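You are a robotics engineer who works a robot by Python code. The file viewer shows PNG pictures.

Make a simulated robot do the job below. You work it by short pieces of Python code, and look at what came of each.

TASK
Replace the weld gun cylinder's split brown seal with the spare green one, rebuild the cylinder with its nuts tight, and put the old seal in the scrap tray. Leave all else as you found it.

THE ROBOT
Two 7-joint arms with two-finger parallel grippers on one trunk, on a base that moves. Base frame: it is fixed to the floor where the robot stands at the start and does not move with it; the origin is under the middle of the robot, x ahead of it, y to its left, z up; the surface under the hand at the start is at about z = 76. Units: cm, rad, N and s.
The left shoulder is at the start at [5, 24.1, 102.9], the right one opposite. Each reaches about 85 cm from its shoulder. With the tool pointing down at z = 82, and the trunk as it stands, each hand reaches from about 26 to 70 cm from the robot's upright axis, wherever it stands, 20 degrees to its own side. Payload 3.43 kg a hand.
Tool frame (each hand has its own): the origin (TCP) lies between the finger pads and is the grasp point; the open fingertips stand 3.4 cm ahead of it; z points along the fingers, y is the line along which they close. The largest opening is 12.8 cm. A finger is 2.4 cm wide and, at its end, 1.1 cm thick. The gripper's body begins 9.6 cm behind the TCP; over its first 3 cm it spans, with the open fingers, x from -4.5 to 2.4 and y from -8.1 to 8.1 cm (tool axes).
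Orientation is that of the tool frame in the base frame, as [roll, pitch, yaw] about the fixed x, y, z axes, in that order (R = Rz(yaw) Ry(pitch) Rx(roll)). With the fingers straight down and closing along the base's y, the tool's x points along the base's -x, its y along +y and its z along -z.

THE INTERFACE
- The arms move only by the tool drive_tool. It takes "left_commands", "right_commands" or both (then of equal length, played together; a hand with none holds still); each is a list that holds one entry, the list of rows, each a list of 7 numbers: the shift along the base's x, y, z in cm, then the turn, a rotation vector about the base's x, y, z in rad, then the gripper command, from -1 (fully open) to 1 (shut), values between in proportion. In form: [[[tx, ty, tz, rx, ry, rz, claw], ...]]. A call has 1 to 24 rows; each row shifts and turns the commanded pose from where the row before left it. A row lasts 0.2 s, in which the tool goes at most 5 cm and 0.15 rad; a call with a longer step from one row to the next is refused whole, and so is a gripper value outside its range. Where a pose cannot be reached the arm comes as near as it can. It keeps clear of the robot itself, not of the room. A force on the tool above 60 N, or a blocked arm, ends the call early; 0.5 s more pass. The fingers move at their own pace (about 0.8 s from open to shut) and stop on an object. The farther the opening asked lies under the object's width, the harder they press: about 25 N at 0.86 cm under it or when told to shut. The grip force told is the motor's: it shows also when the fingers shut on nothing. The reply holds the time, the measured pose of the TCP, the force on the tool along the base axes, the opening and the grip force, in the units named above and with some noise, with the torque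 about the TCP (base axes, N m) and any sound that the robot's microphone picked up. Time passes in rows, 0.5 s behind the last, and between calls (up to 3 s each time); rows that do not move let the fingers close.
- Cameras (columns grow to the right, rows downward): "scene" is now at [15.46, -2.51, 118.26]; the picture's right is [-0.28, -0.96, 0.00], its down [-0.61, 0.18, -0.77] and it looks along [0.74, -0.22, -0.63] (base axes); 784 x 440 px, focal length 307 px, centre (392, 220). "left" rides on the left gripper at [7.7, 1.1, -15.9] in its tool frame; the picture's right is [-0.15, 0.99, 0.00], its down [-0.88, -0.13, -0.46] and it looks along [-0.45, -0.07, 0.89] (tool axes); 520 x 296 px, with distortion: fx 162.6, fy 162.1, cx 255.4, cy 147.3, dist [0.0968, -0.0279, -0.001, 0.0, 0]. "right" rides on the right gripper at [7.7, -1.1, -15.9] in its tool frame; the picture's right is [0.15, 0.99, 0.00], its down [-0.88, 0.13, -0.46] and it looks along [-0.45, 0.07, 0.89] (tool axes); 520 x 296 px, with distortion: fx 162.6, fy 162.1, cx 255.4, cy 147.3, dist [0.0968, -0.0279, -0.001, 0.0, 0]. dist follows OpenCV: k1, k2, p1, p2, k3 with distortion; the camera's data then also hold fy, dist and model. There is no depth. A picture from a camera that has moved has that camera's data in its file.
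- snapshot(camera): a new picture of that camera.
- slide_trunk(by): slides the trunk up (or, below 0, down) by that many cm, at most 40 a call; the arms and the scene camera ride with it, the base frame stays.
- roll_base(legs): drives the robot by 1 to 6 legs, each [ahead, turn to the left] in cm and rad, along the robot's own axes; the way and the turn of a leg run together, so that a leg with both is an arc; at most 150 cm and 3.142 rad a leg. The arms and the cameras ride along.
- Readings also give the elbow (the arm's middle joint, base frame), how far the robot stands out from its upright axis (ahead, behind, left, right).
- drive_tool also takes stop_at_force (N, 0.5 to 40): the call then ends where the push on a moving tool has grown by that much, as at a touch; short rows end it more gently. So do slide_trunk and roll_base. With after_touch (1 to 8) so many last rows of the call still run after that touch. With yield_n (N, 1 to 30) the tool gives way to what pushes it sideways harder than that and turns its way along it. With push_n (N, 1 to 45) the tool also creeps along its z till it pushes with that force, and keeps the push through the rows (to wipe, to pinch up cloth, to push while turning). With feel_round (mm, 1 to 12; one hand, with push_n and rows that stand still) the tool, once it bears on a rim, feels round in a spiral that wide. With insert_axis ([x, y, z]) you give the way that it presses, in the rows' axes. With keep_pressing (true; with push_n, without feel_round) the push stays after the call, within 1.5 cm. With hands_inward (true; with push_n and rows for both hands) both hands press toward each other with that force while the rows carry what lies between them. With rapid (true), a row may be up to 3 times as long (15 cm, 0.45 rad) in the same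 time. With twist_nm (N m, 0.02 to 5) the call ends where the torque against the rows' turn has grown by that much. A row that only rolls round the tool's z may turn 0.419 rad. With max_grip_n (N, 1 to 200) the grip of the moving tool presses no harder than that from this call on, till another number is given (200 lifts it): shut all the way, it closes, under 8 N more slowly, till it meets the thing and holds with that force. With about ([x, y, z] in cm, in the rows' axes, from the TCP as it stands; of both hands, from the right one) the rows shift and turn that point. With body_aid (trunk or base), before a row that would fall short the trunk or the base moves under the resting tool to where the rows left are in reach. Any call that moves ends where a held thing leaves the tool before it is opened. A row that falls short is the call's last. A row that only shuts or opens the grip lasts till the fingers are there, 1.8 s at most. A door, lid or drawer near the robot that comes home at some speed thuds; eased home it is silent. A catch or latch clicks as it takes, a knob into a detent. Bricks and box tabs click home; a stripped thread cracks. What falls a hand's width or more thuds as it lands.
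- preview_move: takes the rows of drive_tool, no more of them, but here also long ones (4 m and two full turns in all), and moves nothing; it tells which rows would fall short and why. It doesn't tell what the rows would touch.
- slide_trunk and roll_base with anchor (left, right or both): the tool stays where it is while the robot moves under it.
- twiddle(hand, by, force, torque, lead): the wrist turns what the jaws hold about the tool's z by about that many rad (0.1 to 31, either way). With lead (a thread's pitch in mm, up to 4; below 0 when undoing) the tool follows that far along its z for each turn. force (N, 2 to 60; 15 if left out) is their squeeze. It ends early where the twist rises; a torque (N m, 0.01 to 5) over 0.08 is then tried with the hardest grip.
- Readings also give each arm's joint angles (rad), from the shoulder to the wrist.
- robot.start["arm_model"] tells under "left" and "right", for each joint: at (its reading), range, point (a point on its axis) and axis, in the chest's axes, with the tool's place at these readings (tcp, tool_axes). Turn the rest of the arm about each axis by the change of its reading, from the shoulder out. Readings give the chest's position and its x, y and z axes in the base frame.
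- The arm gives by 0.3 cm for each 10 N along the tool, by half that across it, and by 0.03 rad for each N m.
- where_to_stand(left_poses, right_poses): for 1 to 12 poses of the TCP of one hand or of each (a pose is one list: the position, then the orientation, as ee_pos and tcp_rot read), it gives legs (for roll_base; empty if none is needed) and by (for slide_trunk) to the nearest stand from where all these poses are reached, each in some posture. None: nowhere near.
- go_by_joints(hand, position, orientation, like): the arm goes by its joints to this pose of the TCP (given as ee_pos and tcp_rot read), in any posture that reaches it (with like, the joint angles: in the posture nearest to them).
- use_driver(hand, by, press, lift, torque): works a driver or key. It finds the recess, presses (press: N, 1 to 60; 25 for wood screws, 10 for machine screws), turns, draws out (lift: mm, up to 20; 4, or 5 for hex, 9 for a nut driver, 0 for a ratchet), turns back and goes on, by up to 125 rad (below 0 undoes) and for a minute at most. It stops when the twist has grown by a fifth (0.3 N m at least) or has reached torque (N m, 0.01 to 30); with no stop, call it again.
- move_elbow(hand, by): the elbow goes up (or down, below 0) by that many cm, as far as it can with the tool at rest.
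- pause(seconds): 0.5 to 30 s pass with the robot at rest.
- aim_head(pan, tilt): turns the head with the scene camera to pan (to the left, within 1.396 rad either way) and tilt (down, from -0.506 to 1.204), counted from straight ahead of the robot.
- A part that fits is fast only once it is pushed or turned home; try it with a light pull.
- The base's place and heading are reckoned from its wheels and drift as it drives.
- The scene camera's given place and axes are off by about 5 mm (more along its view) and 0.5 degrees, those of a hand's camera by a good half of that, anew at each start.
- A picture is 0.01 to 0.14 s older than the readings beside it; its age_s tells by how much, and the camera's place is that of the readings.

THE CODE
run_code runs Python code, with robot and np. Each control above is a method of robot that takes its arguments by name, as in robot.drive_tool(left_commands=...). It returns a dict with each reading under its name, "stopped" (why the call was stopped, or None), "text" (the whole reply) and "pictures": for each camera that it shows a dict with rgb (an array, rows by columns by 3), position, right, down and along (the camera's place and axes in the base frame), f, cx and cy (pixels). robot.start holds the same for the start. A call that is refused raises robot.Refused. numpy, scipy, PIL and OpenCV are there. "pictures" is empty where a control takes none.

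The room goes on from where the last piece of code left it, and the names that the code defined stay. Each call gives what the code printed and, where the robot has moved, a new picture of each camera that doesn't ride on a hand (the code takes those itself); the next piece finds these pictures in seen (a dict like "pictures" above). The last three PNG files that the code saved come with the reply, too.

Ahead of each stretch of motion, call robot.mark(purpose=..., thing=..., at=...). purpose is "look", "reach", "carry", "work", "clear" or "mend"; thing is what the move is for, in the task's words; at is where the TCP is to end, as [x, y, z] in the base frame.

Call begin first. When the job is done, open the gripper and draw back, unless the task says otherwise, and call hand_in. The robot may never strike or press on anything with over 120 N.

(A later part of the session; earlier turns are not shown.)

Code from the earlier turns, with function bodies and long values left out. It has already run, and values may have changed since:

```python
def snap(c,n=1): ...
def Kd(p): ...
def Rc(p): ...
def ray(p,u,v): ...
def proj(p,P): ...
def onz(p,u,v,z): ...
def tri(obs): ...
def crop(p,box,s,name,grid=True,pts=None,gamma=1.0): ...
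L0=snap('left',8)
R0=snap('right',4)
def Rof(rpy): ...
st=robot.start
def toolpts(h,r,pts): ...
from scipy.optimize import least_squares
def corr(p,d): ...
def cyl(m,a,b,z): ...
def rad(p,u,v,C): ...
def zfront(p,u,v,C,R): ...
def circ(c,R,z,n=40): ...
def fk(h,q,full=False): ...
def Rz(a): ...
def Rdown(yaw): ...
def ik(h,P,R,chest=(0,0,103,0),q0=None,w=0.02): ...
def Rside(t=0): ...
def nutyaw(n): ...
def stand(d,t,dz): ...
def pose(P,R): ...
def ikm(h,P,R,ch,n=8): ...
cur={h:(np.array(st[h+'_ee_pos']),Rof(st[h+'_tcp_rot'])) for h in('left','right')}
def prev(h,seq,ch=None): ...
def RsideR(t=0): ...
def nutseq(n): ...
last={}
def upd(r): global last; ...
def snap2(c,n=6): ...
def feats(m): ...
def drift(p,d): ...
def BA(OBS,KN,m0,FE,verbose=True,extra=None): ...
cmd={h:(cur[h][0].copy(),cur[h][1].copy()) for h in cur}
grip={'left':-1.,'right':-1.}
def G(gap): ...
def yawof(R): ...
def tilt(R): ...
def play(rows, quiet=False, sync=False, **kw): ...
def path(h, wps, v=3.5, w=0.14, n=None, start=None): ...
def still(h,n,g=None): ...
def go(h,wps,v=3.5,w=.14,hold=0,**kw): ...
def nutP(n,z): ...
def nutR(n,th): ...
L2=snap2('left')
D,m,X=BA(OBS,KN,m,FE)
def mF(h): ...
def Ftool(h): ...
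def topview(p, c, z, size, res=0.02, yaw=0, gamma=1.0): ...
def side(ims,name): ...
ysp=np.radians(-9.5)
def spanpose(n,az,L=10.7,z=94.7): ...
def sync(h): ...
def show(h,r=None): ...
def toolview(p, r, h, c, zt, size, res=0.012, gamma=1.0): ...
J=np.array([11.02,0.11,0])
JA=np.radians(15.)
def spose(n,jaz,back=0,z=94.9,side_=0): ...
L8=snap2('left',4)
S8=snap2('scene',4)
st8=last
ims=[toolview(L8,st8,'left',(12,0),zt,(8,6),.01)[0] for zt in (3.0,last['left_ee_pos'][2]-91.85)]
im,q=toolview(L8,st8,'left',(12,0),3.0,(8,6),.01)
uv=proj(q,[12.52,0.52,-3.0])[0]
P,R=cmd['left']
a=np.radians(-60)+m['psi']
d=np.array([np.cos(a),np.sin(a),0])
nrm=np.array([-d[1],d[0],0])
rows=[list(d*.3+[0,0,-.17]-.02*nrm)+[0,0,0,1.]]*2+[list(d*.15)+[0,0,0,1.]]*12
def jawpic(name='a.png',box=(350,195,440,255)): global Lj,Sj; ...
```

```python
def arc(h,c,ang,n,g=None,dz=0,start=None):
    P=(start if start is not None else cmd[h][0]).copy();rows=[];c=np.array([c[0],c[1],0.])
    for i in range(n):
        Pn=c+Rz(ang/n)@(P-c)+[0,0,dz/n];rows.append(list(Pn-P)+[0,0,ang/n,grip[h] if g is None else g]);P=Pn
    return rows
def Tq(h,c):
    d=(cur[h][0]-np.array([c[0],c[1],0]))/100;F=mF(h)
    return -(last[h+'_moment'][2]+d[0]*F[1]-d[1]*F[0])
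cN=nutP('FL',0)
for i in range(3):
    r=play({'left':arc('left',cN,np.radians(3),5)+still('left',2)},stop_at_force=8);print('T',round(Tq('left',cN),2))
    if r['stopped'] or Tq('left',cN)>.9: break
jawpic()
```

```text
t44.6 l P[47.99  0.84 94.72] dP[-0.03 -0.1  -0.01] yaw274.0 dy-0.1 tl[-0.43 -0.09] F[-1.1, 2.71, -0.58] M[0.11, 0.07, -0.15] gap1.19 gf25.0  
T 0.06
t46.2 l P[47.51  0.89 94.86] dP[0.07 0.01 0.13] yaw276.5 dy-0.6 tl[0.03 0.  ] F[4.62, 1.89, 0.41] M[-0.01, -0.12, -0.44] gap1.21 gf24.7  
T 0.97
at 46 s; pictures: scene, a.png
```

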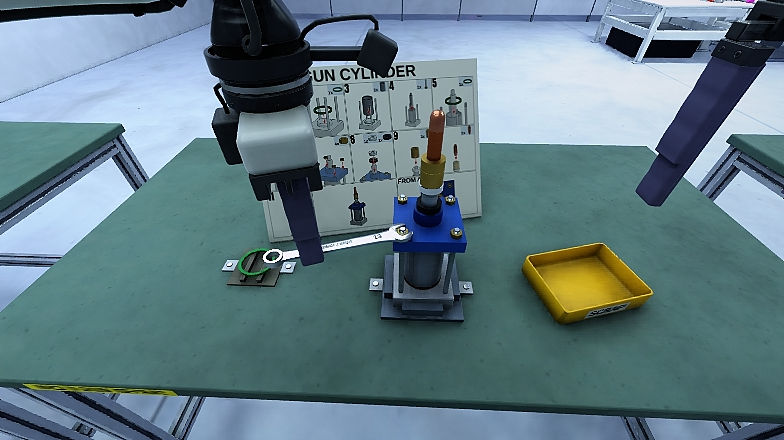

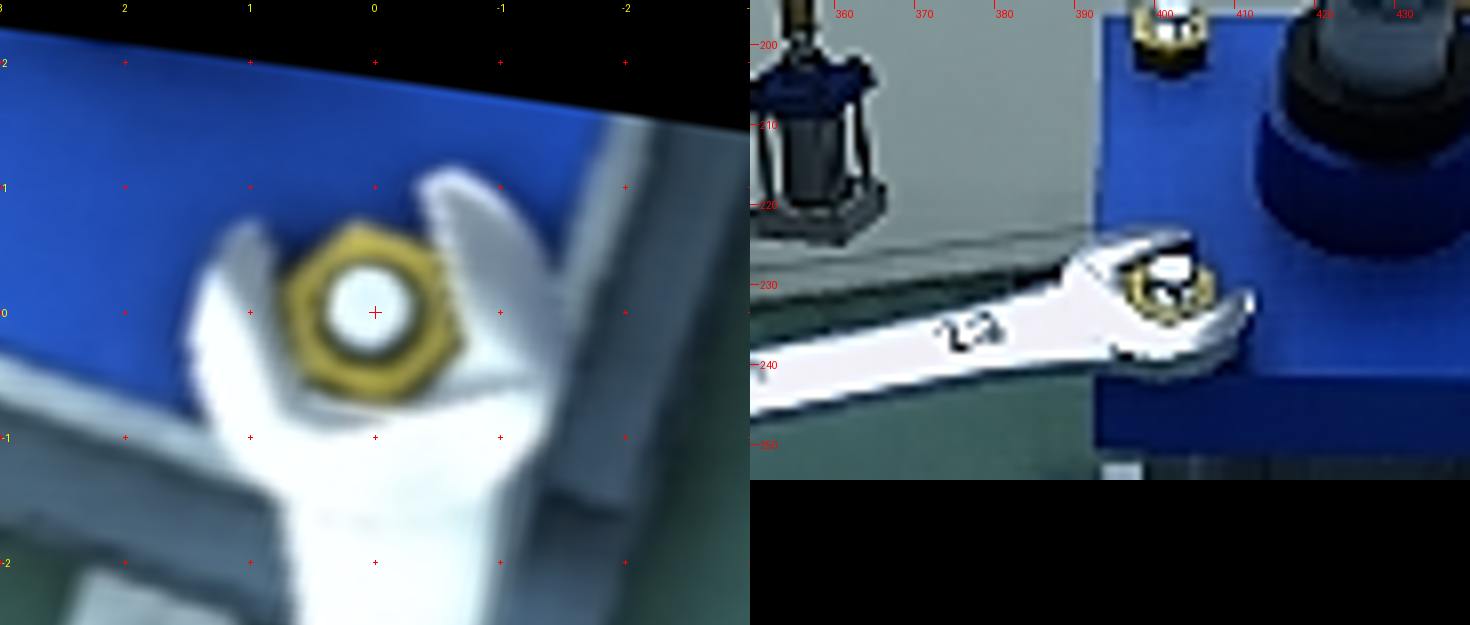

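```python
for i in range(4):
    r=play({'left':arc('left',cN,np.radians(1.2),2)+still('left',2)});T=Tq('left',cN);print('T',round(T,2))
    if r['stopped'] or T>1.7: break
jawpic()
```

```text
t47.1 l P[47.29  0.83 94.76] dP[ 0.08 -0.01  0.03] yaw277.8 dy-0.6 tl[ 0.38 -0.01] F[4.17, 4.16, 0.6] M[0.02, -0.09, -0.49] gap1.22 gf25.0  
T 1.01
t48.0 l P[47.05  0.82 94.85] dP[0.07 0.01 0.12] yaw278.9 dy-0.6 tl[0.09 0.01] F[4.24, 2.22, 0.08] M[0.0, -0.08, -0.51] gap1.22 gf24.7  
T 1.01
t48.9 l P[46.92  0.91 94.87] dP[0.16 0.15 0.14] yaw280.1 dy-0.7 tl[0.09 0.02] F[4.85, 2.02, -0.17] M[-0.08, -0.15, -0.5] gap1.22 gf25.0  
T 1.07
t49.8 l P[46.71  0.8  94.89] dP[0.18 0.09 0.16] yaw281.3 dy-0.7 tl[0.03 0.01] F[4.58, 1.69, 0.36] M[-0.06, -0.09, -0.46] gap1.22 gf25.2  
T 1.0
at 50 s; pictures: scene, a.png
```

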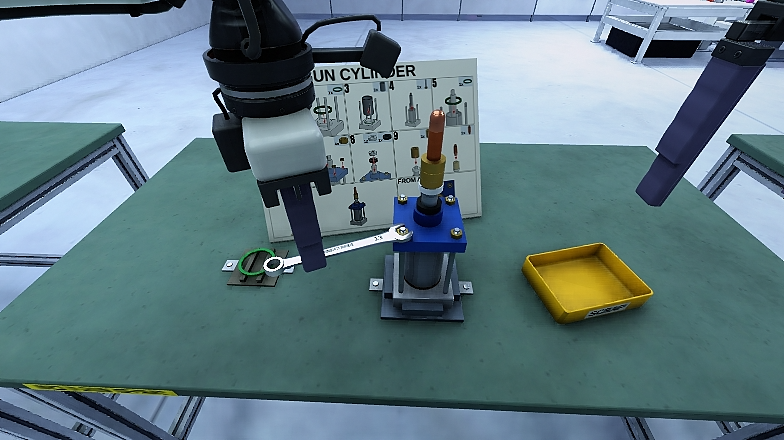

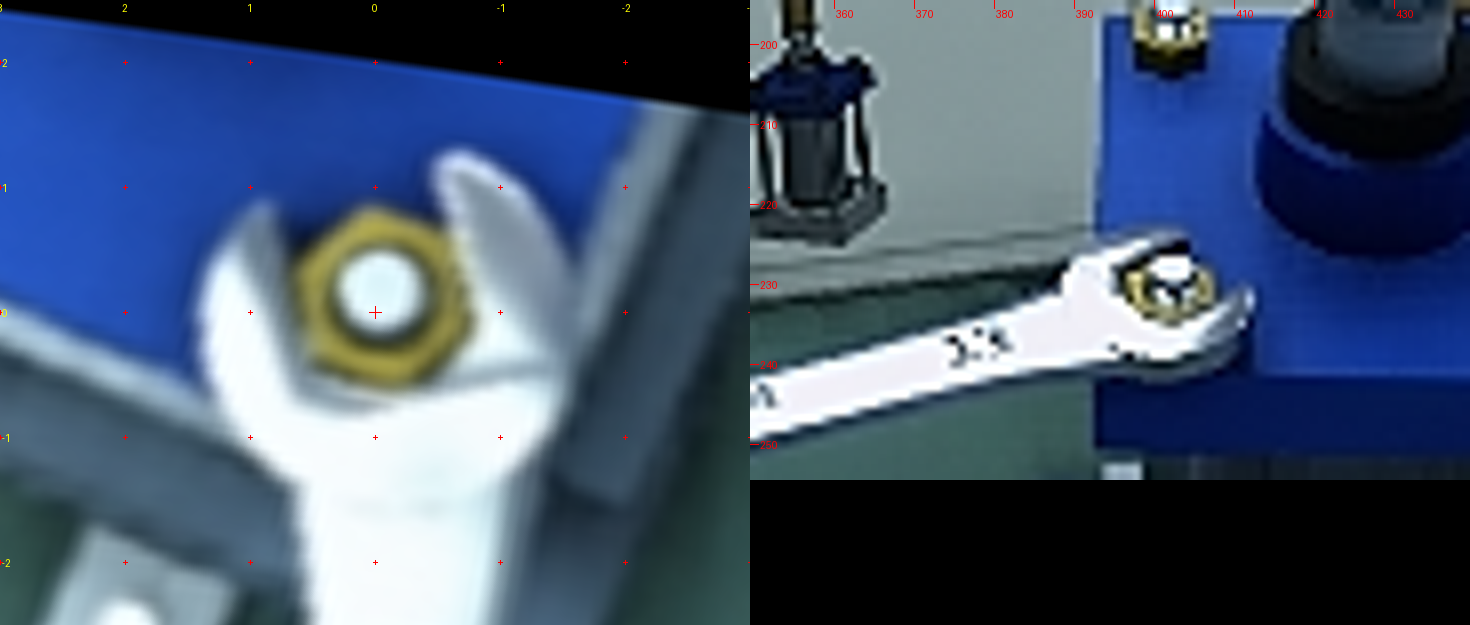

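```python
def hexang(p,c,z,R=.68):
    # angle of the hex's corners (deg, cylinder frame, mod 60) and its centre, from the brass pixels
    I=np.asarray(topview(p,c,z,(1.99,1.99),.01,m['psi'])).astype(float)
    y=(I[...,0]+I[...,1])/2-I[...,2]; y[97:103,:]=np.minimum(y[97:103,:],np.percentile(y,90))
    w=np.clip(y/np.percentile(y,88),0,1); n=w.shape[0]
    A,B=np.meshgrid((n/2-.5-np.arange(n))*.01,(n/2-.5-np.arange(n))*.01,indexing='ij')
    def f(x):
        a=A-x[0];b=B-x[1];d=np.max([a*np.cos(x[2]+np.pi/6+k*np.pi/3)+b*np.sin(x[2]+np.pi/6+k*np.pi/3) for k in range(6)],0)
        mod=x[4]/(1+np.exp((d-x[3])/.04))/(1+np.exp((.45-np.hypot(a,b))/.04))
        return (mod-w)[::3,::3].ravel()
    s=min((least_squares(f,[0,0,t,.66,1]) for t in (0,.35,.7)),key=lambda s:s.cost).x
    return round((np.degrees(s[2])+15)%60-15,1),s[:2],round(s[3],2)
print('start',hexang(corr(L2,D['left']),cN,m['zc']+.72),'now',hexang(corr(Lj,D['left']),cN,m['zc']+.72))
for i in range(2):
    r=play({'left':arc('left',cN,np.radians(5),5)+still('left',2)},stop_at_force=8);T=Tq('left',cN);print('T',round(T,2))
    if r['stopped'] or T>1.7: break
jawpic();print(hexang(corr(Lj,D['left']),cN,m['zc']+.72))
```

```text
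start (np.float64(0.7), array([ 0.03, -0.06]), np.float64(0.57)) now (np.float64(5.2), array([-0.1 , -0.08]), np.float64(0.63))
t51.4 l P[45.68  0.48 94.85] dP[0.08 0.02 0.12] yaw286.3 dy-0.7 tl[ 0.17 -0.07] F[3.52, 2.72, -0.4] M[0.11, -0.1, -0.37] gap1.21 gf24.6  
T 0.83
t53.0 l P[44.61  0.26 94.84] dP[-0.08  0.13  0.11] yaw291.5 dy-0.4 tl[ 0.25 -0.08] F[1.99, 2.33, 0.55] M[0.0, -0.01, -0.24] gap1.21 gf24.3  
T 0.55
(np.float64(16.4), array([-0.16, -0.  ]), np.float64(0.63))
at 53 s; pictures: scene, a.png
```

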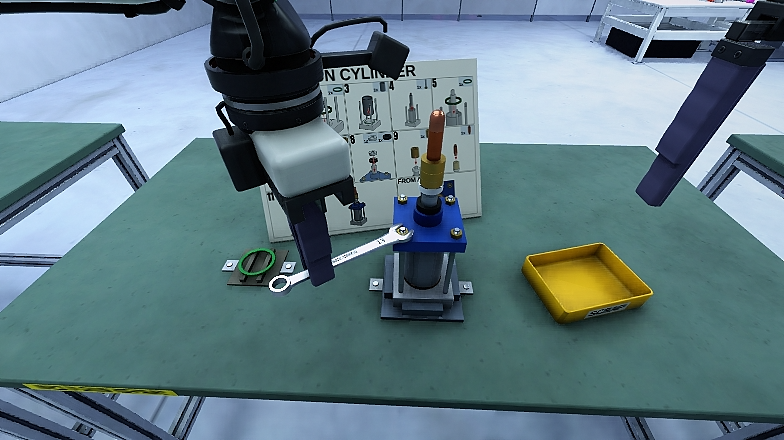

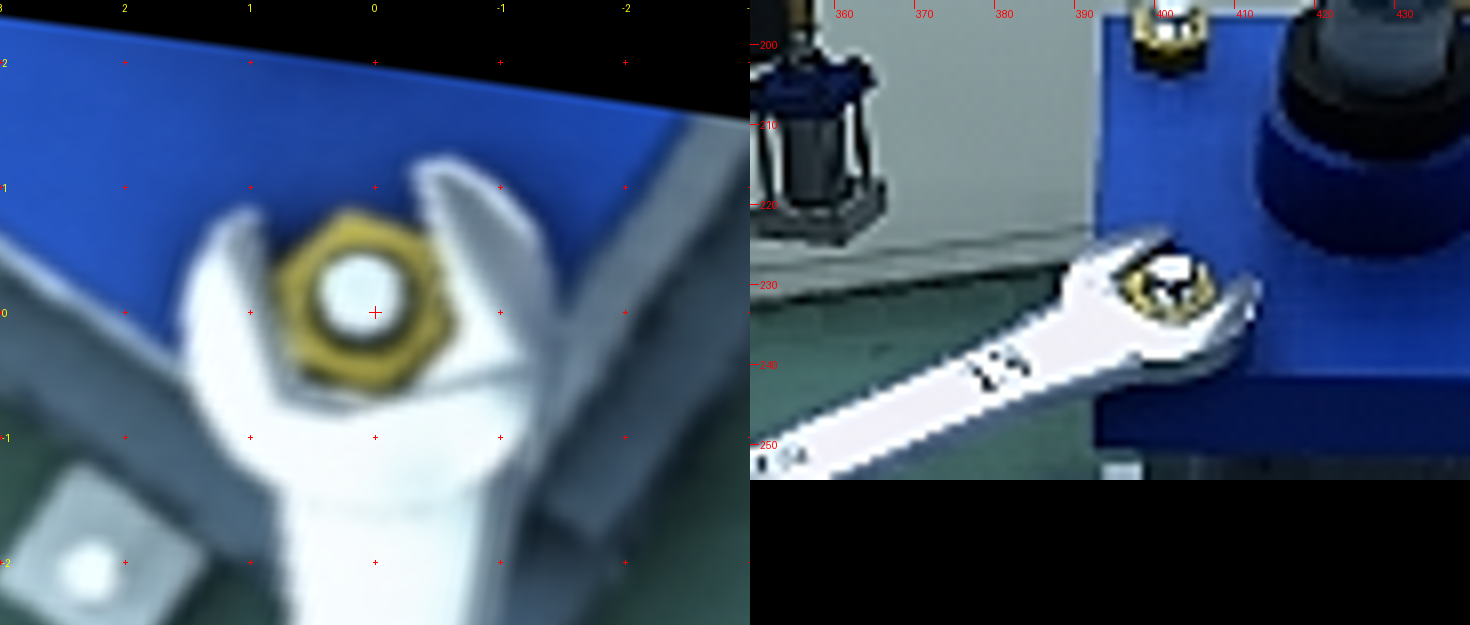

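```python
r=play({'left':arc('left',cN,np.radians(12),5)+still('left',2)});print('T',round(Tq('left',cN),2))
r=play({'left':arc('left',cN,np.radians(15),4)+still('left',2)});print('T',round(Tq('left',cN),2))
jawpic();print(hexang(corr(Lj,D['left']),cN,m['zc']+.72))
def spanseq(n,jaz,turn=48,z=94.8):
    return [spose(n,jaz,2.4,z),spose(n,jaz,0,z),spose(n,jaz+turn,0,z),spose(n,jaz+turn,2.4,z)]
for n,jazs in [('FR',(-60,0,60)),('BL',(-180,-120,-60)),('BR',(-180,-120,120,60))]:
    for jz in jazs: print(n,jz,spose(n,jz)[0],prev('left',spanseq(n,jz))['text'][:150])
```

```text
t54.5 l P[42.58 -1.13 94.88] dP[-0.09 -0.16  0.15] yaw304.3 dy0.3 tl[ 0.05 -0.11] F[-0.48, 0.5, -0.43] M[0.01, -0.01, -0.01] gap1.2 gf24.8  
T -0.0
t55.8 l P[40.41 -3.01 94.84] dP[-0.12 -0.1   0.11] yaw318.7 dy-0.2 tl[-0.09 -0.27] F[-1.84, -0.66, -0.81] M[-0.03, 0.07, -0.17] gap1.2 gf25.6  
T -0.02
(np.float64(-14.4), array([-0.16, -0.01]), np.float64(0.63))
FR -60 [47.02 -5.48 94.9 ] every row is in reach
FR 0 [ 37.65 -11.29  94.9 ] every row is in reach
FR 60 [ 38.01 -22.31  94.9 ] left hand would fall short: row 1, 3, 4 (row 1: the arm would meet the robot's body; short by 1.6 cm and 0.087 rad; no clear posture reaches the last 
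BL -180 [ 65.08 -16.84  94.9 ] left hand would fall short: row 1, 2, 3 (row 1: the arm would meet the robot's body; short by 4.9 cm and 0.471 rad; another posture of the arm reaches
BL -120 [64.72 -5.82 94.9 ] every row is in reach
BL -60 [55.01 -0.62 94.9 ] every row is in reach
BR -180 [ 63.51 -23.26  94.9 ] left hand would fall short: row 1, 2, 3, 4 (row 1: the arm would meet the robot's body; short by 8.6 cm and 0.768 rad; the last pose is in reach with 
BR -120 [ 63.16 -12.25  94.9 ] every row is in reach
BR 120 [ 54.15 -29.08  94.9 ] left hand would fall short: row 1, 2, 3, 4 (row 1: the arm would meet the robot's body; short by 10.0 cm and 0.716 rad; no clear posture reaches the l
BR 60 [ 44.43 -23.88  94.9 ] left hand would fall short: row 1, 2, 3, 4 (row 1: the arm would meet the robot's body; short by 2.6 cm and 0.14 rad; no clear posture reaches the las
at 56 s; pictures: scene, a.png
```

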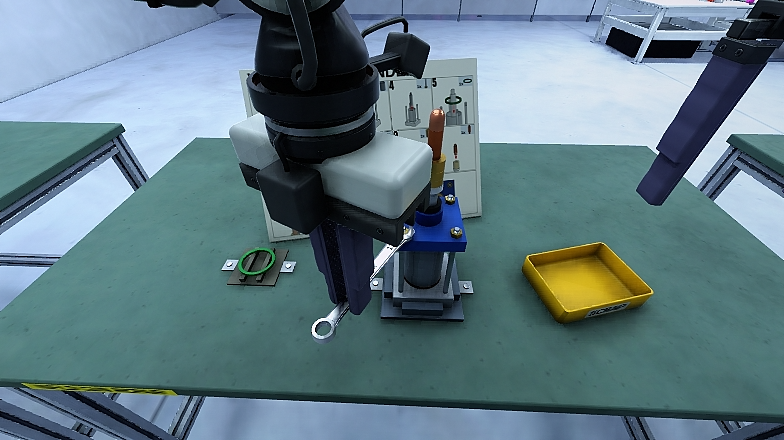

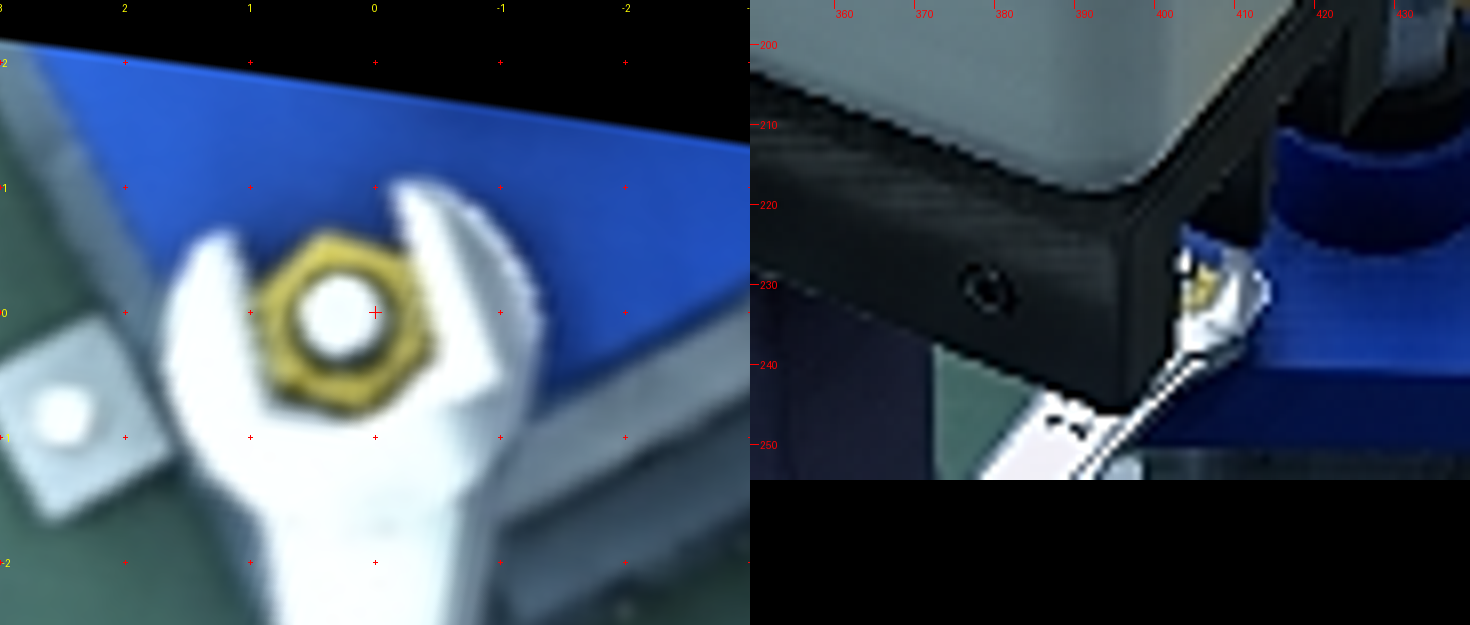

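```python
J=np.array([11.04,0.29,0])
PHI={'FL':45.6,'FR':0,'BL':0,'BR':0}
def jawdir(): 
    a=np.radians(yawof(cmd['left'][1]))+JA; return np.array([np.cos(a),np.sin(a),0]),np.array([-np.sin(a),np.cos(a),0])
robot.mark(purpose='carry',thing='spanner to the front right nut',at=[float(x) for x in spose('FR',0)[0]])
d,nrm=jawdir();P,R=cmd['left']
rows=path('left',[(P-1.8*d,R,1.)],v=.8)
r=play({'left':rows},quiet=True)
Pp,Rp=spose('FR',0,2.0,94.75)
r=go('left',[(P-3.0*d+[0,0,.15],R,1.),(spose('FR',0,3.2,94.9)[0],Rp,1.),(Pp,Rp,1.)],v=2,hold=2)
def jawerr(n):
    # the nut in the jaw's frame, from the kinematics
    P,R=cur['left'];a=np.radians(yawof(R));e=nutP(n,0)-P-Rz(a)@J;e=Rz(-a-JA)@e
    return e[:2]
print(jawerr('FR'))
def jawpic(name='a.png',box=(380,180,480,260),n=None):
    global Lj,Sj
    from PIL import ImageDraw
    Lj=snap2('left',3);Sj=snap2('scene',2)
    I=toolview(Lj,last,'left',(11,0),2.95,(5,6),.008)[0];dr=ImageDraw.Draw(I)
    for off in(-.66,0,.66):
        pts=[J[:2]+t*np.array([np.cos(JA),np.sin(JA)])+off*np.array([-np.sin(JA),np.cos(JA)]) for t in(-.4,2.4)]
        dr.line([(375-p[1]/.008,312.5-(p[0]-11)/.008) for p in pts],fill=(255,0,255))
    side([I,crop(Sj,box,7,None)],name)
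jawpic()
```

```text
t59.1 l P[ 35.38 -11.02  94.88] dP[-0.23 -0.05  0.13] yaw331.4 dy0.1 tl[-0.12  0.03] F[-0.01, -0.29, -0.56] M[0.0, 0.05, -0.01] gap1.2 gf25.1  
[2.2  0.07]
at 59 s; pictures: scene, a.png
```

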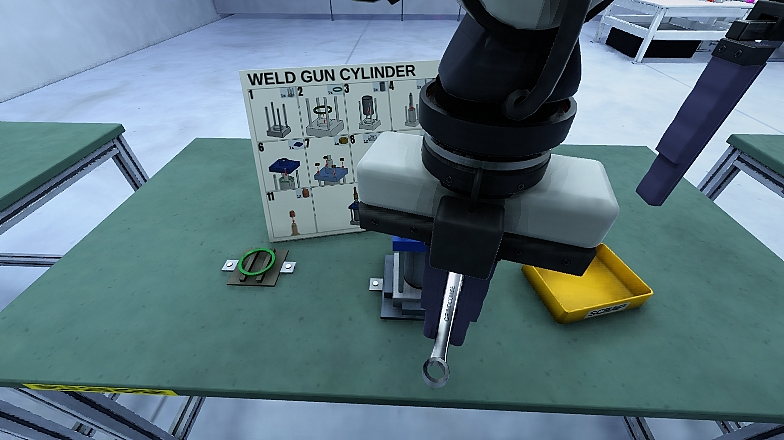

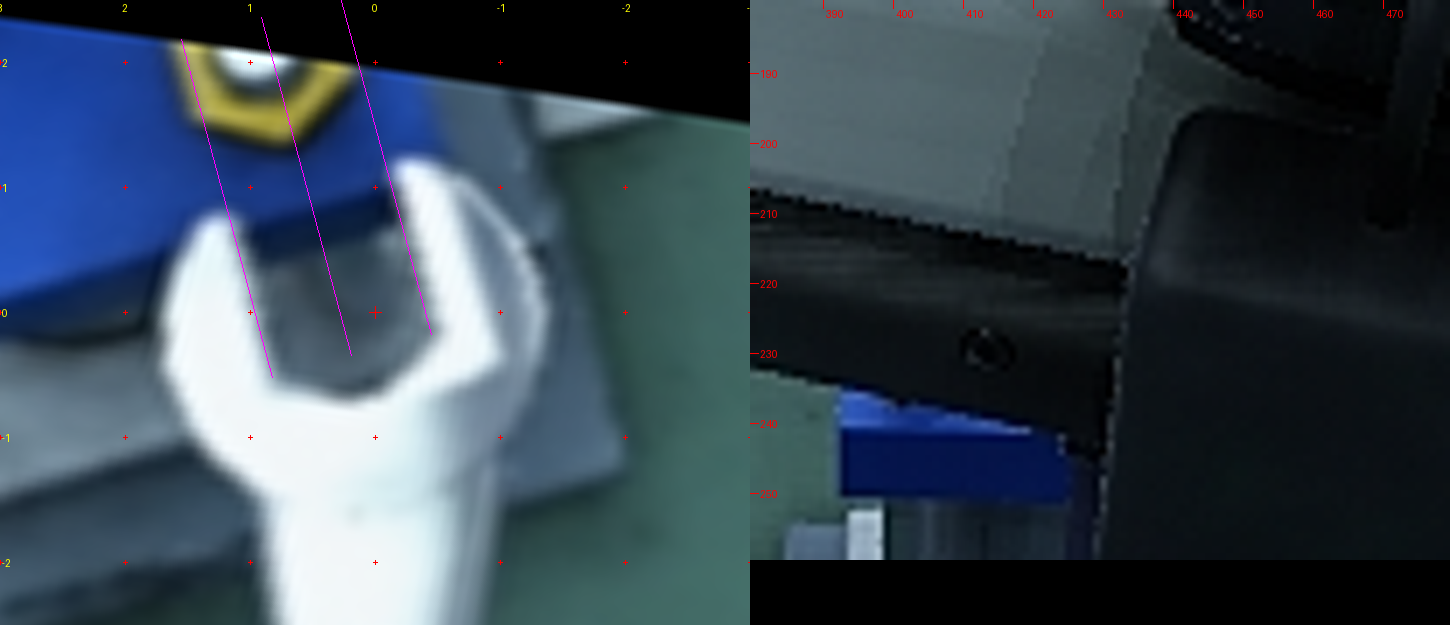

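```python
def engage(n,dl=0,extra=.1):
    e=jawerr(n);d,nrm=jawdir();dz=94.8-cur['left'][0][2]
    rows=[list(d*(e[0]-1.6)/2+nrm*(e[1]+dl)/2+[0,0,dz/2])+[0,0,0,1.]]*2+[list(d*(1.6+extra)/7)+[0,0,0,1.]]*7
    r=play({'left':rows},stop_at_force=4);print('left to go',jawerr(n));return r
robot.mark(purpose='work',thing='front right nut, with the spanner',at=[float(x) for x in spose('FR',40)[0]])
r=engage('FR')
cN=nutP('FR',0)
if abs(jawerr('FR')[0])<.2:
    r=play({'left':arc('left',cN,np.radians(9),6)+still('left',2)},stop_at_force=10);print('T',round(Tq('left',cN),2))
jawpic();print(hexang(corr(Lj,D['left']),cN,m['zc']+.72))
```

```text
t61.2 l P[ 37.54 -11.44  94.77] dP[-0.32  0.    0.1 ] yaw331.2 dy-0.0 tl[-0.27  0.11] F[-2.5, 0.3, -0.6] M[0.03, 0.09, -0.04] gap1.2 gf24.8  
left to go [0.01 0.01]
t62.9 l P[ 37.13 -12.75  94.74] dP[-0.06  0.24  0.07] yaw339.3 dy-1.0 tl[-0.09  0.56] F[-1.93, 5.99, -0.12] M[0.18, -0.01, -0.46] gap1.24 gf24.7  
T 1.0
(np.float64(3.9), array([-0.03,  0.09]), np.float64(0.64))
at 63 s; pictures: scene, a.png
```

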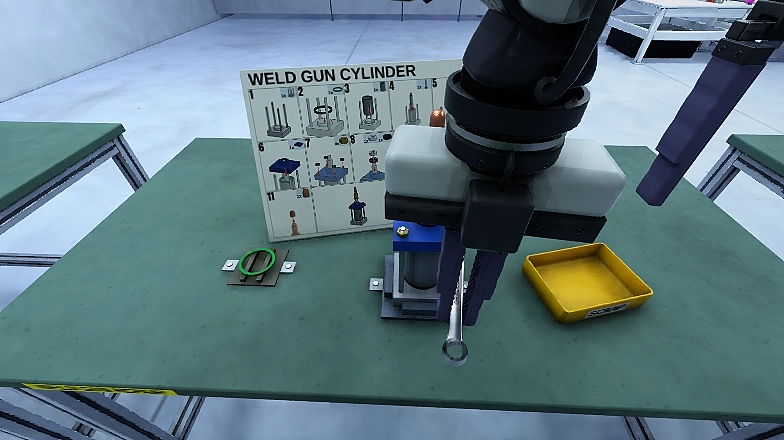

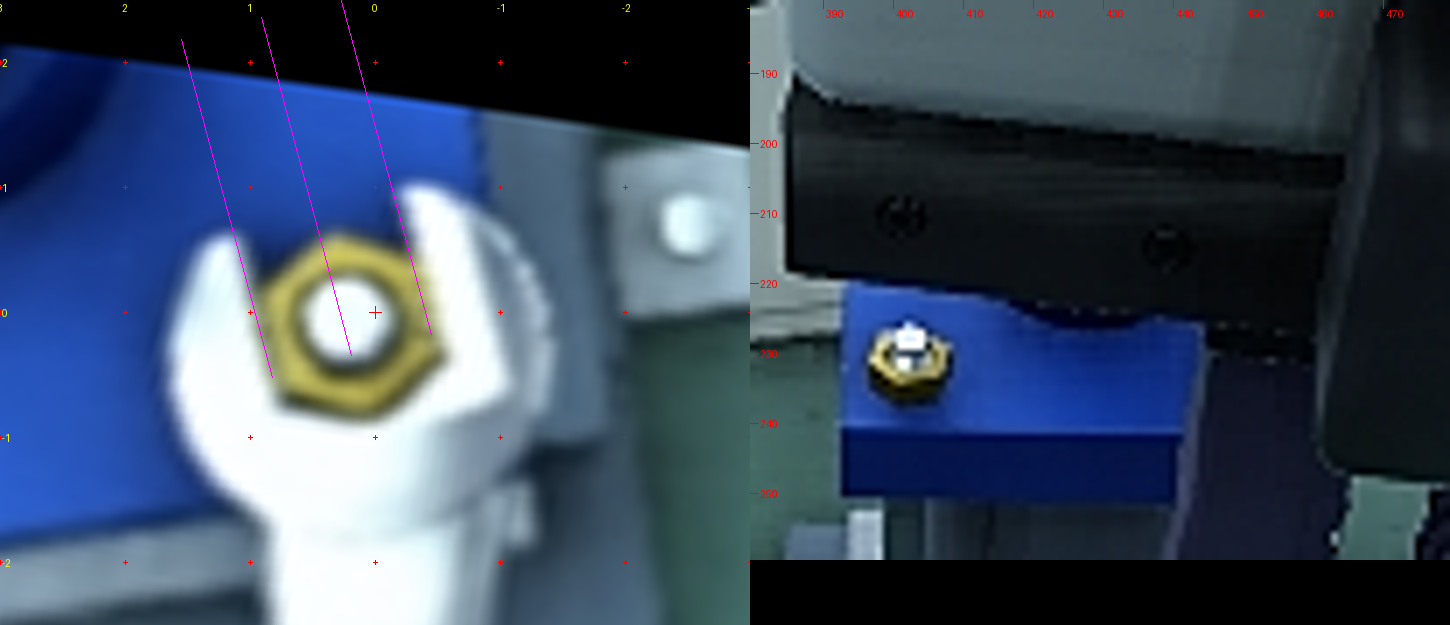

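```python
r=play({'left':arc('left',cN,np.radians(29),12)+still('left',2)},stop_at_force=10);print('T',round(Tq('left',cN),2))
Lj=snap2('left',3);hx=hexang(corr(Lj,D['left']),cN,m['zc']+.72);print(hx);PHI['FR']=hx[0]%60
def orbit(az,rad_,z):
    a=np.radians(az)+m['psi'];return cyl(m,0,0,z)+rad_*np.array([np.cos(a),np.sin(a),0]),Rdown(a+np.pi)
robot.mark(purpose='carry',thing='spanner to the back right nut',at=[float(x) for x in spose('BR',-120)[0]])
d,nrm=jawdir();P,R=cmd['left']
rows=path('left',[(P-1.7*d,R,1.),(P-2.3*d+[0,0,1.8],R,1.)],v=.9)
wps=[(*orbit(az,17.5,97.0),1.) for az in(180,150,120,90,60)]+[(*spose('BR',-120,2.6,96.6),1.),(*spose('BR',-120,2.0,94.8),1.)]
rows2=path('left',wps,v=3.5,w=.145,start=(P-2.3*d+[0,0,1.8],R))
print(len(rows),len(rows2),prev('left',[(w[0],w[1]) for w in wps])['text'])
```

```text
t65.9 l P[ 36.54 -18.29  94.76] dP[-0.23  0.08  0.09] yaw9.1 dy-0.2 tl[-0.31  0.1 ] F[-2.93, -1.46, -1.71] M[-0.02, 0.23, -0.14] gap1.21 gf25.4  
T 0.03
(np.float64(35.8), array([-0.03,  0.03]), np.float64(0.64))
6 22 every row is in reach
at 66 s; pictures: scene
```

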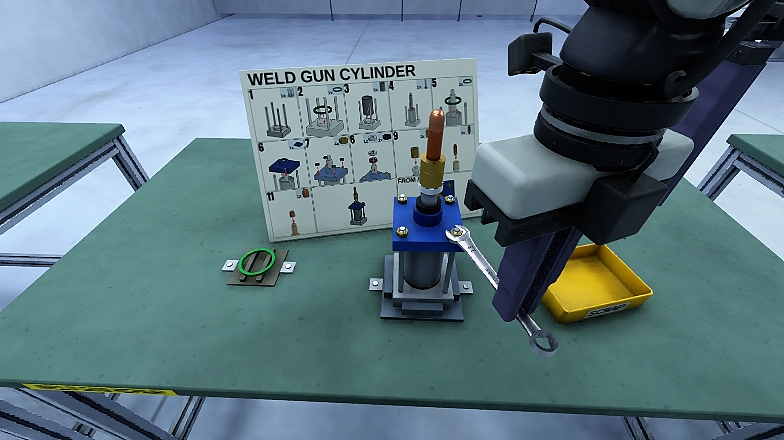

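```python
r=play({'left':rows},quiet=True)
if not r['stopped']: r=play({'left':rows2+still('left',2)})
print(jawerr('BR'));jawpic()
```

```text
t72.4 l P[ 64.52 -10.73  95.02] dP[ 0.06 -0.09  0.22] yaw211.7 dy0.4 tl[0.16 0.06] F[0.32, -0.53, -1.14] M[0.04, -0.04, 0.01] gap1.21 gf24.8  
[ 1.95 -0.2 ]
at 72 s; pictures: scene, a.png
```

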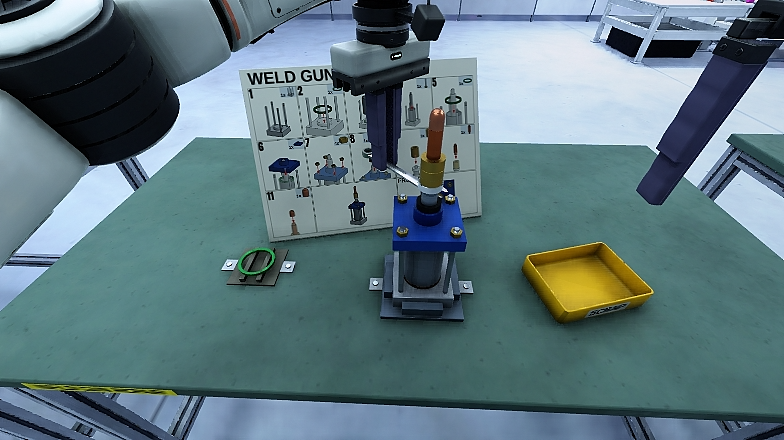

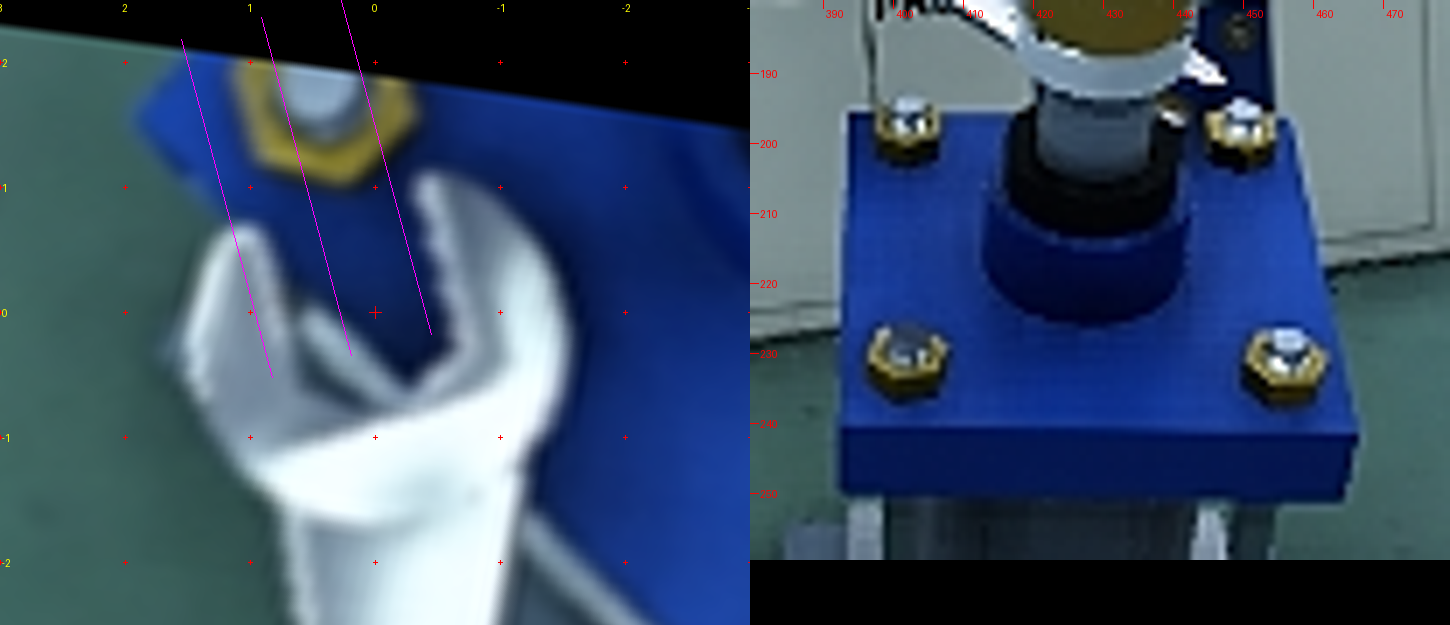

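```python
im,q=toolview(Lj,last,'left',(11,0),2.95,(5,6),.05)
for t,s in [((11.68,1.05),(447.3,191.2)),((12.1,-.42),(441.5,196.7))]:
    uv=proj(q,[*t,-2.95])[0];print(tri([(corr(Lj,D['left']),*uv),(corr(Sj,D['scene']),*s)]))
uv=proj(q,[12.8,.43,-2.95])[0];print(tri([(corr(Lj,D['left']),*uv),(corr(Sj,D['scene']),450.2,195.3)]))
crop(Sj,(365,150,465,215),13,'a.png')
```

```text
(array([ 55.09, -17.94,  91.9 ]), [array([-1.5, -1.4]), array([-1.1,  0.2])])
(array([ 53.98, -16.81,  91.95]), [array([-0.6, -0.6]), array([-0.5,  0.1])])
(array([ 53.84, -17.93,  92.11]), [array([-1.3, -1.3]), array([-0.9,  0.2])])
at 72 s; pictures: a.png
```

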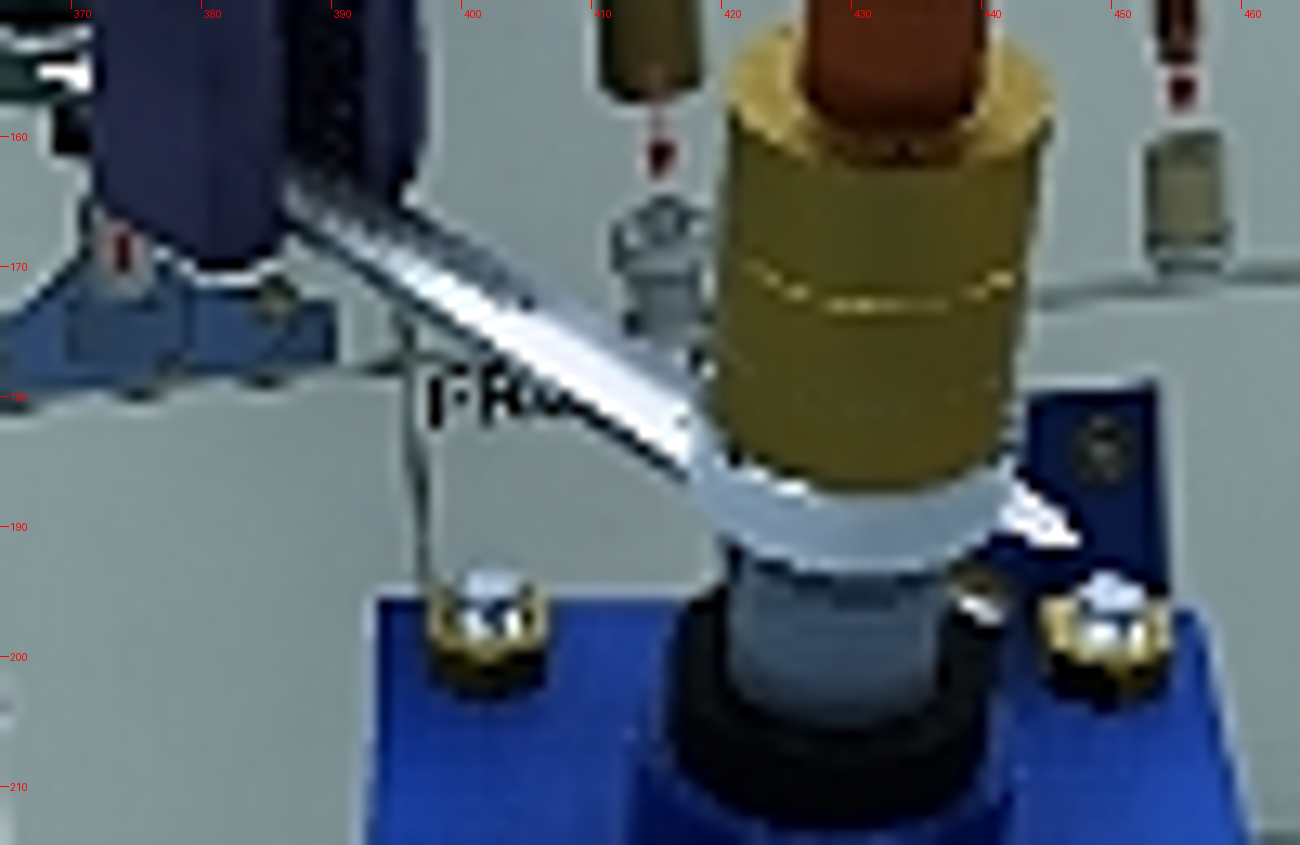

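```python
J=np.array([10.97,0.08,0])
robot.mark(purpose='work',thing='back right nut, with the spanner',at=[float(x) for x in spose('BR',-90)[0]])
r=engage('BR',dl=-.1,extra=-.05)
cN=nutP('BR',0)
if abs(jawerr('BR')[0])<.3:
    r=play({'left':arc('left',cN,np.radians(9),6)+arc('left',cN,np.radians(21),9,start=cN+Rz(np.radians(9))@(cmd['left'][0]-cN))+still('left',2)},stop_at_force=10);print('T',round(Tq('left',cN),2))
jawpic();hx=hexang(corr(Lj,D['left']),cN,m['zc']+.72);print(hx);PHI['BR']=hx[0]%60
```

```text
t74.4 l P[ 63.1  -11.92  94.59] dP[0.12 0.1  0.01] yaw211.7 dy0.4 tl[ 0.15 -0.02] F[3.7, 1.4, 0.0] M[-0.05, -0.04, 0.13] gap1.21 gf25.0  
left to go [0.24 0.2 ]
t78.0 l P[58.88 -8.1  94.7 ] dP[0.16 0.14 0.12] yaw241.7 dy0.4 tl[ 0.38 -0.21] F[2.72, 1.5, -0.7] M[0.1, -0.21, 0.16] gap1.21 gf25.1  
T 0.03
(np.float64(27.8), array([0.01, 0.04]), np.float64(0.63))
at 78 s; pictures: scene, a.png
```

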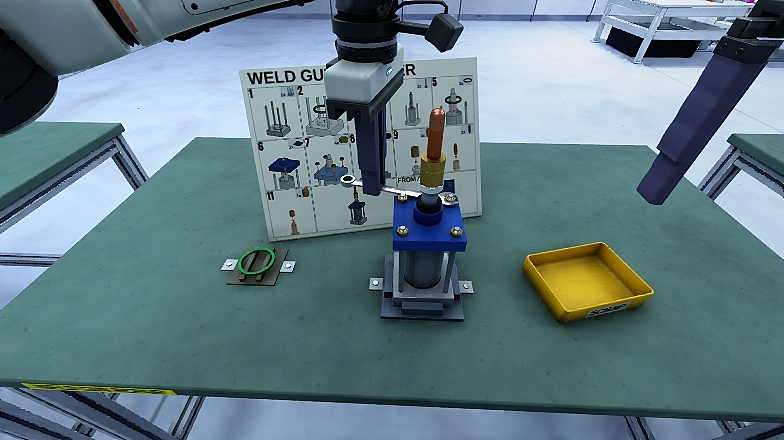

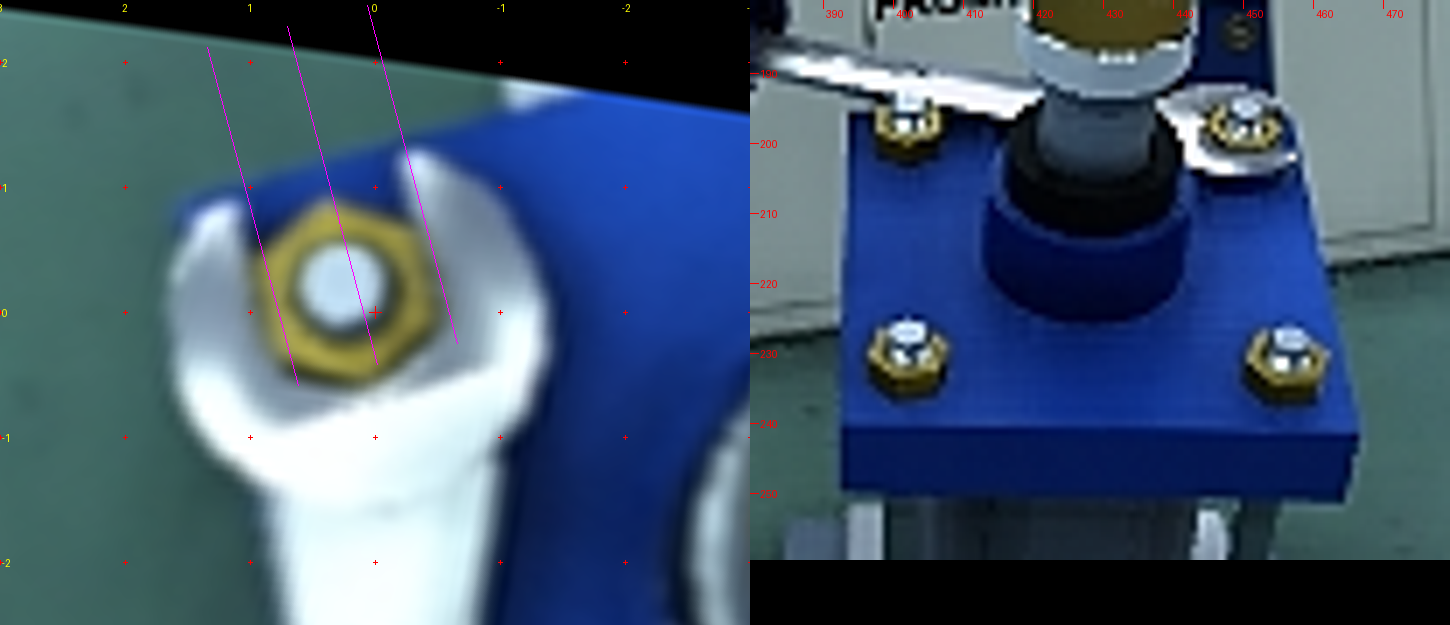

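```python
J=np.array([11.1,0.2,0])
robot.mark(purpose='carry',thing='spanner to the back left nut',at=[float(x) for x in spose('BL',-60)[0]])
d,nrm=jawdir();P,R=cmd['left']
r=play({'left':path('left',[(P-.35*d+[0,0,.1],R,1.),(P-.6*d+[0,0,2.0],R,1.)],v=.8)},quiet=True)
r=go('left',[(*spose('BL',-75,3.0,96.9),1.),(*spose('BL',-60,2.6,96.3),1.),(*spose('BL',-60,2.0,94.75),1.)],v=2.5,hold=2)
print(jawerr('BL'));jawpic(box=(340,160,440,240))
```

```text
t81.7 l P[54.21  1.36 95.  ] dP[-0.15 -0.01  0.25] yaw271.5 dy0.2 tl[ 0.09 -0.05] F[-0.03, 0.06, -0.61] M[0.01, -0.02, -0.03] gap1.21 gf24.7  
[2.02 0.1 ]
at 82 s; pictures: scene, a.png
```

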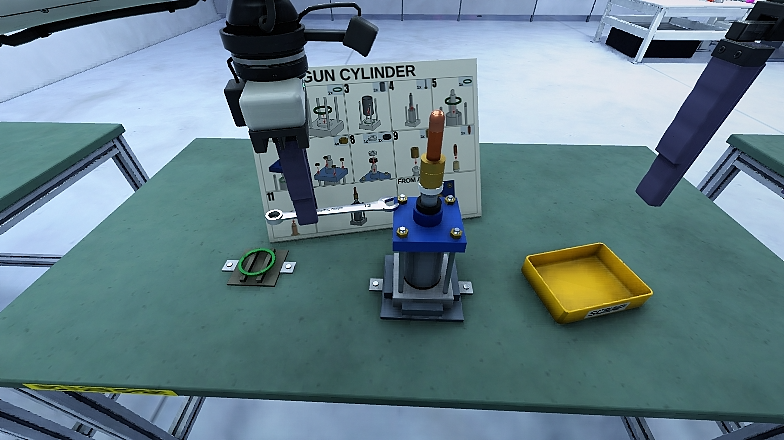

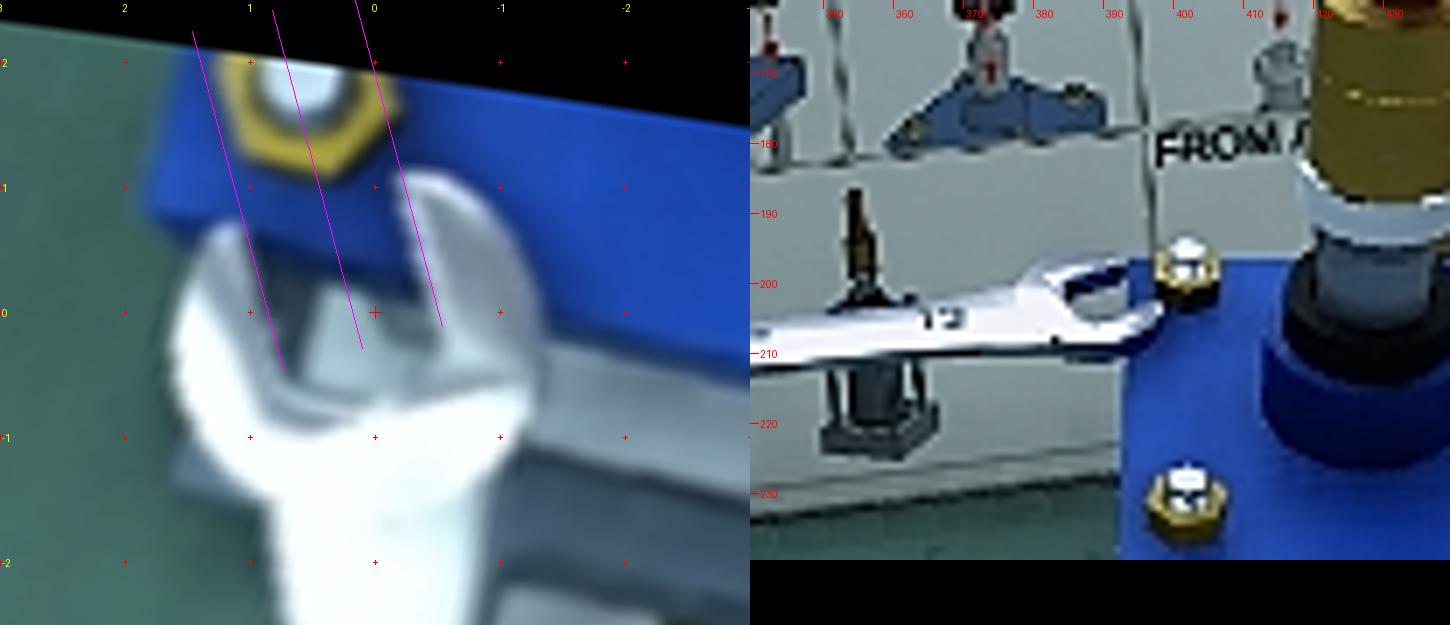

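```python
MOUNT={}
for h,p in(('left',L0),('right',R0)):
    P=np.array(st[h+'_ee_pos']);R=Rof(st[h+'_tcp_rot']);MOUNT[h]=(R.T@(p['position']-P),Rc(p)@R)
print(MOUNT['left'][0],MOUNT['right'][0])
def toolpose(p):
    o,M=MOUNT[p['cam']];R=Rc(p).T@M;return p['position']-R@o,R
def fresh(h,p=None):
    p=p or snap2(h,2);cur[h]=toolpose(p);return p
def toolview(p,r,h,c,zt,size,res=.012,gamma=1.):
    P,R=toolpose(p);Fl=np.diag([1,-1,-1.])
    q=dict(corr(p,D[p['cam']]));q['position']=Fl@R.T@(q['position']-P)
    for k in('right','down','along'): q[k]=Fl@R.T@q[k]
    return topview(q,c,-zt,size,res,0,gamma),q
print(cur['left'][0],yawof(cur['left'][1]));fresh('left',Lj);print(cur['left'][0],yawof(cur['left'][1]),tilt(cur['left'][1]),jawerr('BL'))
jawpic(box=(340,160,440,240));fresh('left',Lj);print(cur['left'][0],jawerr('BL'))
```

```text
[  7.72   1.1  -15.85] [  7.64  -1.03 -15.88]
[54.21  1.36 95.  ] 271.4780206522878
[54.11  1.37 95.11] 271.3834859159409 [ 0.04 -0.08] [2.06 0.21]
[54.11  1.37 95.11] [2.06 0.21]
at 82 s; pictures: a.png
```

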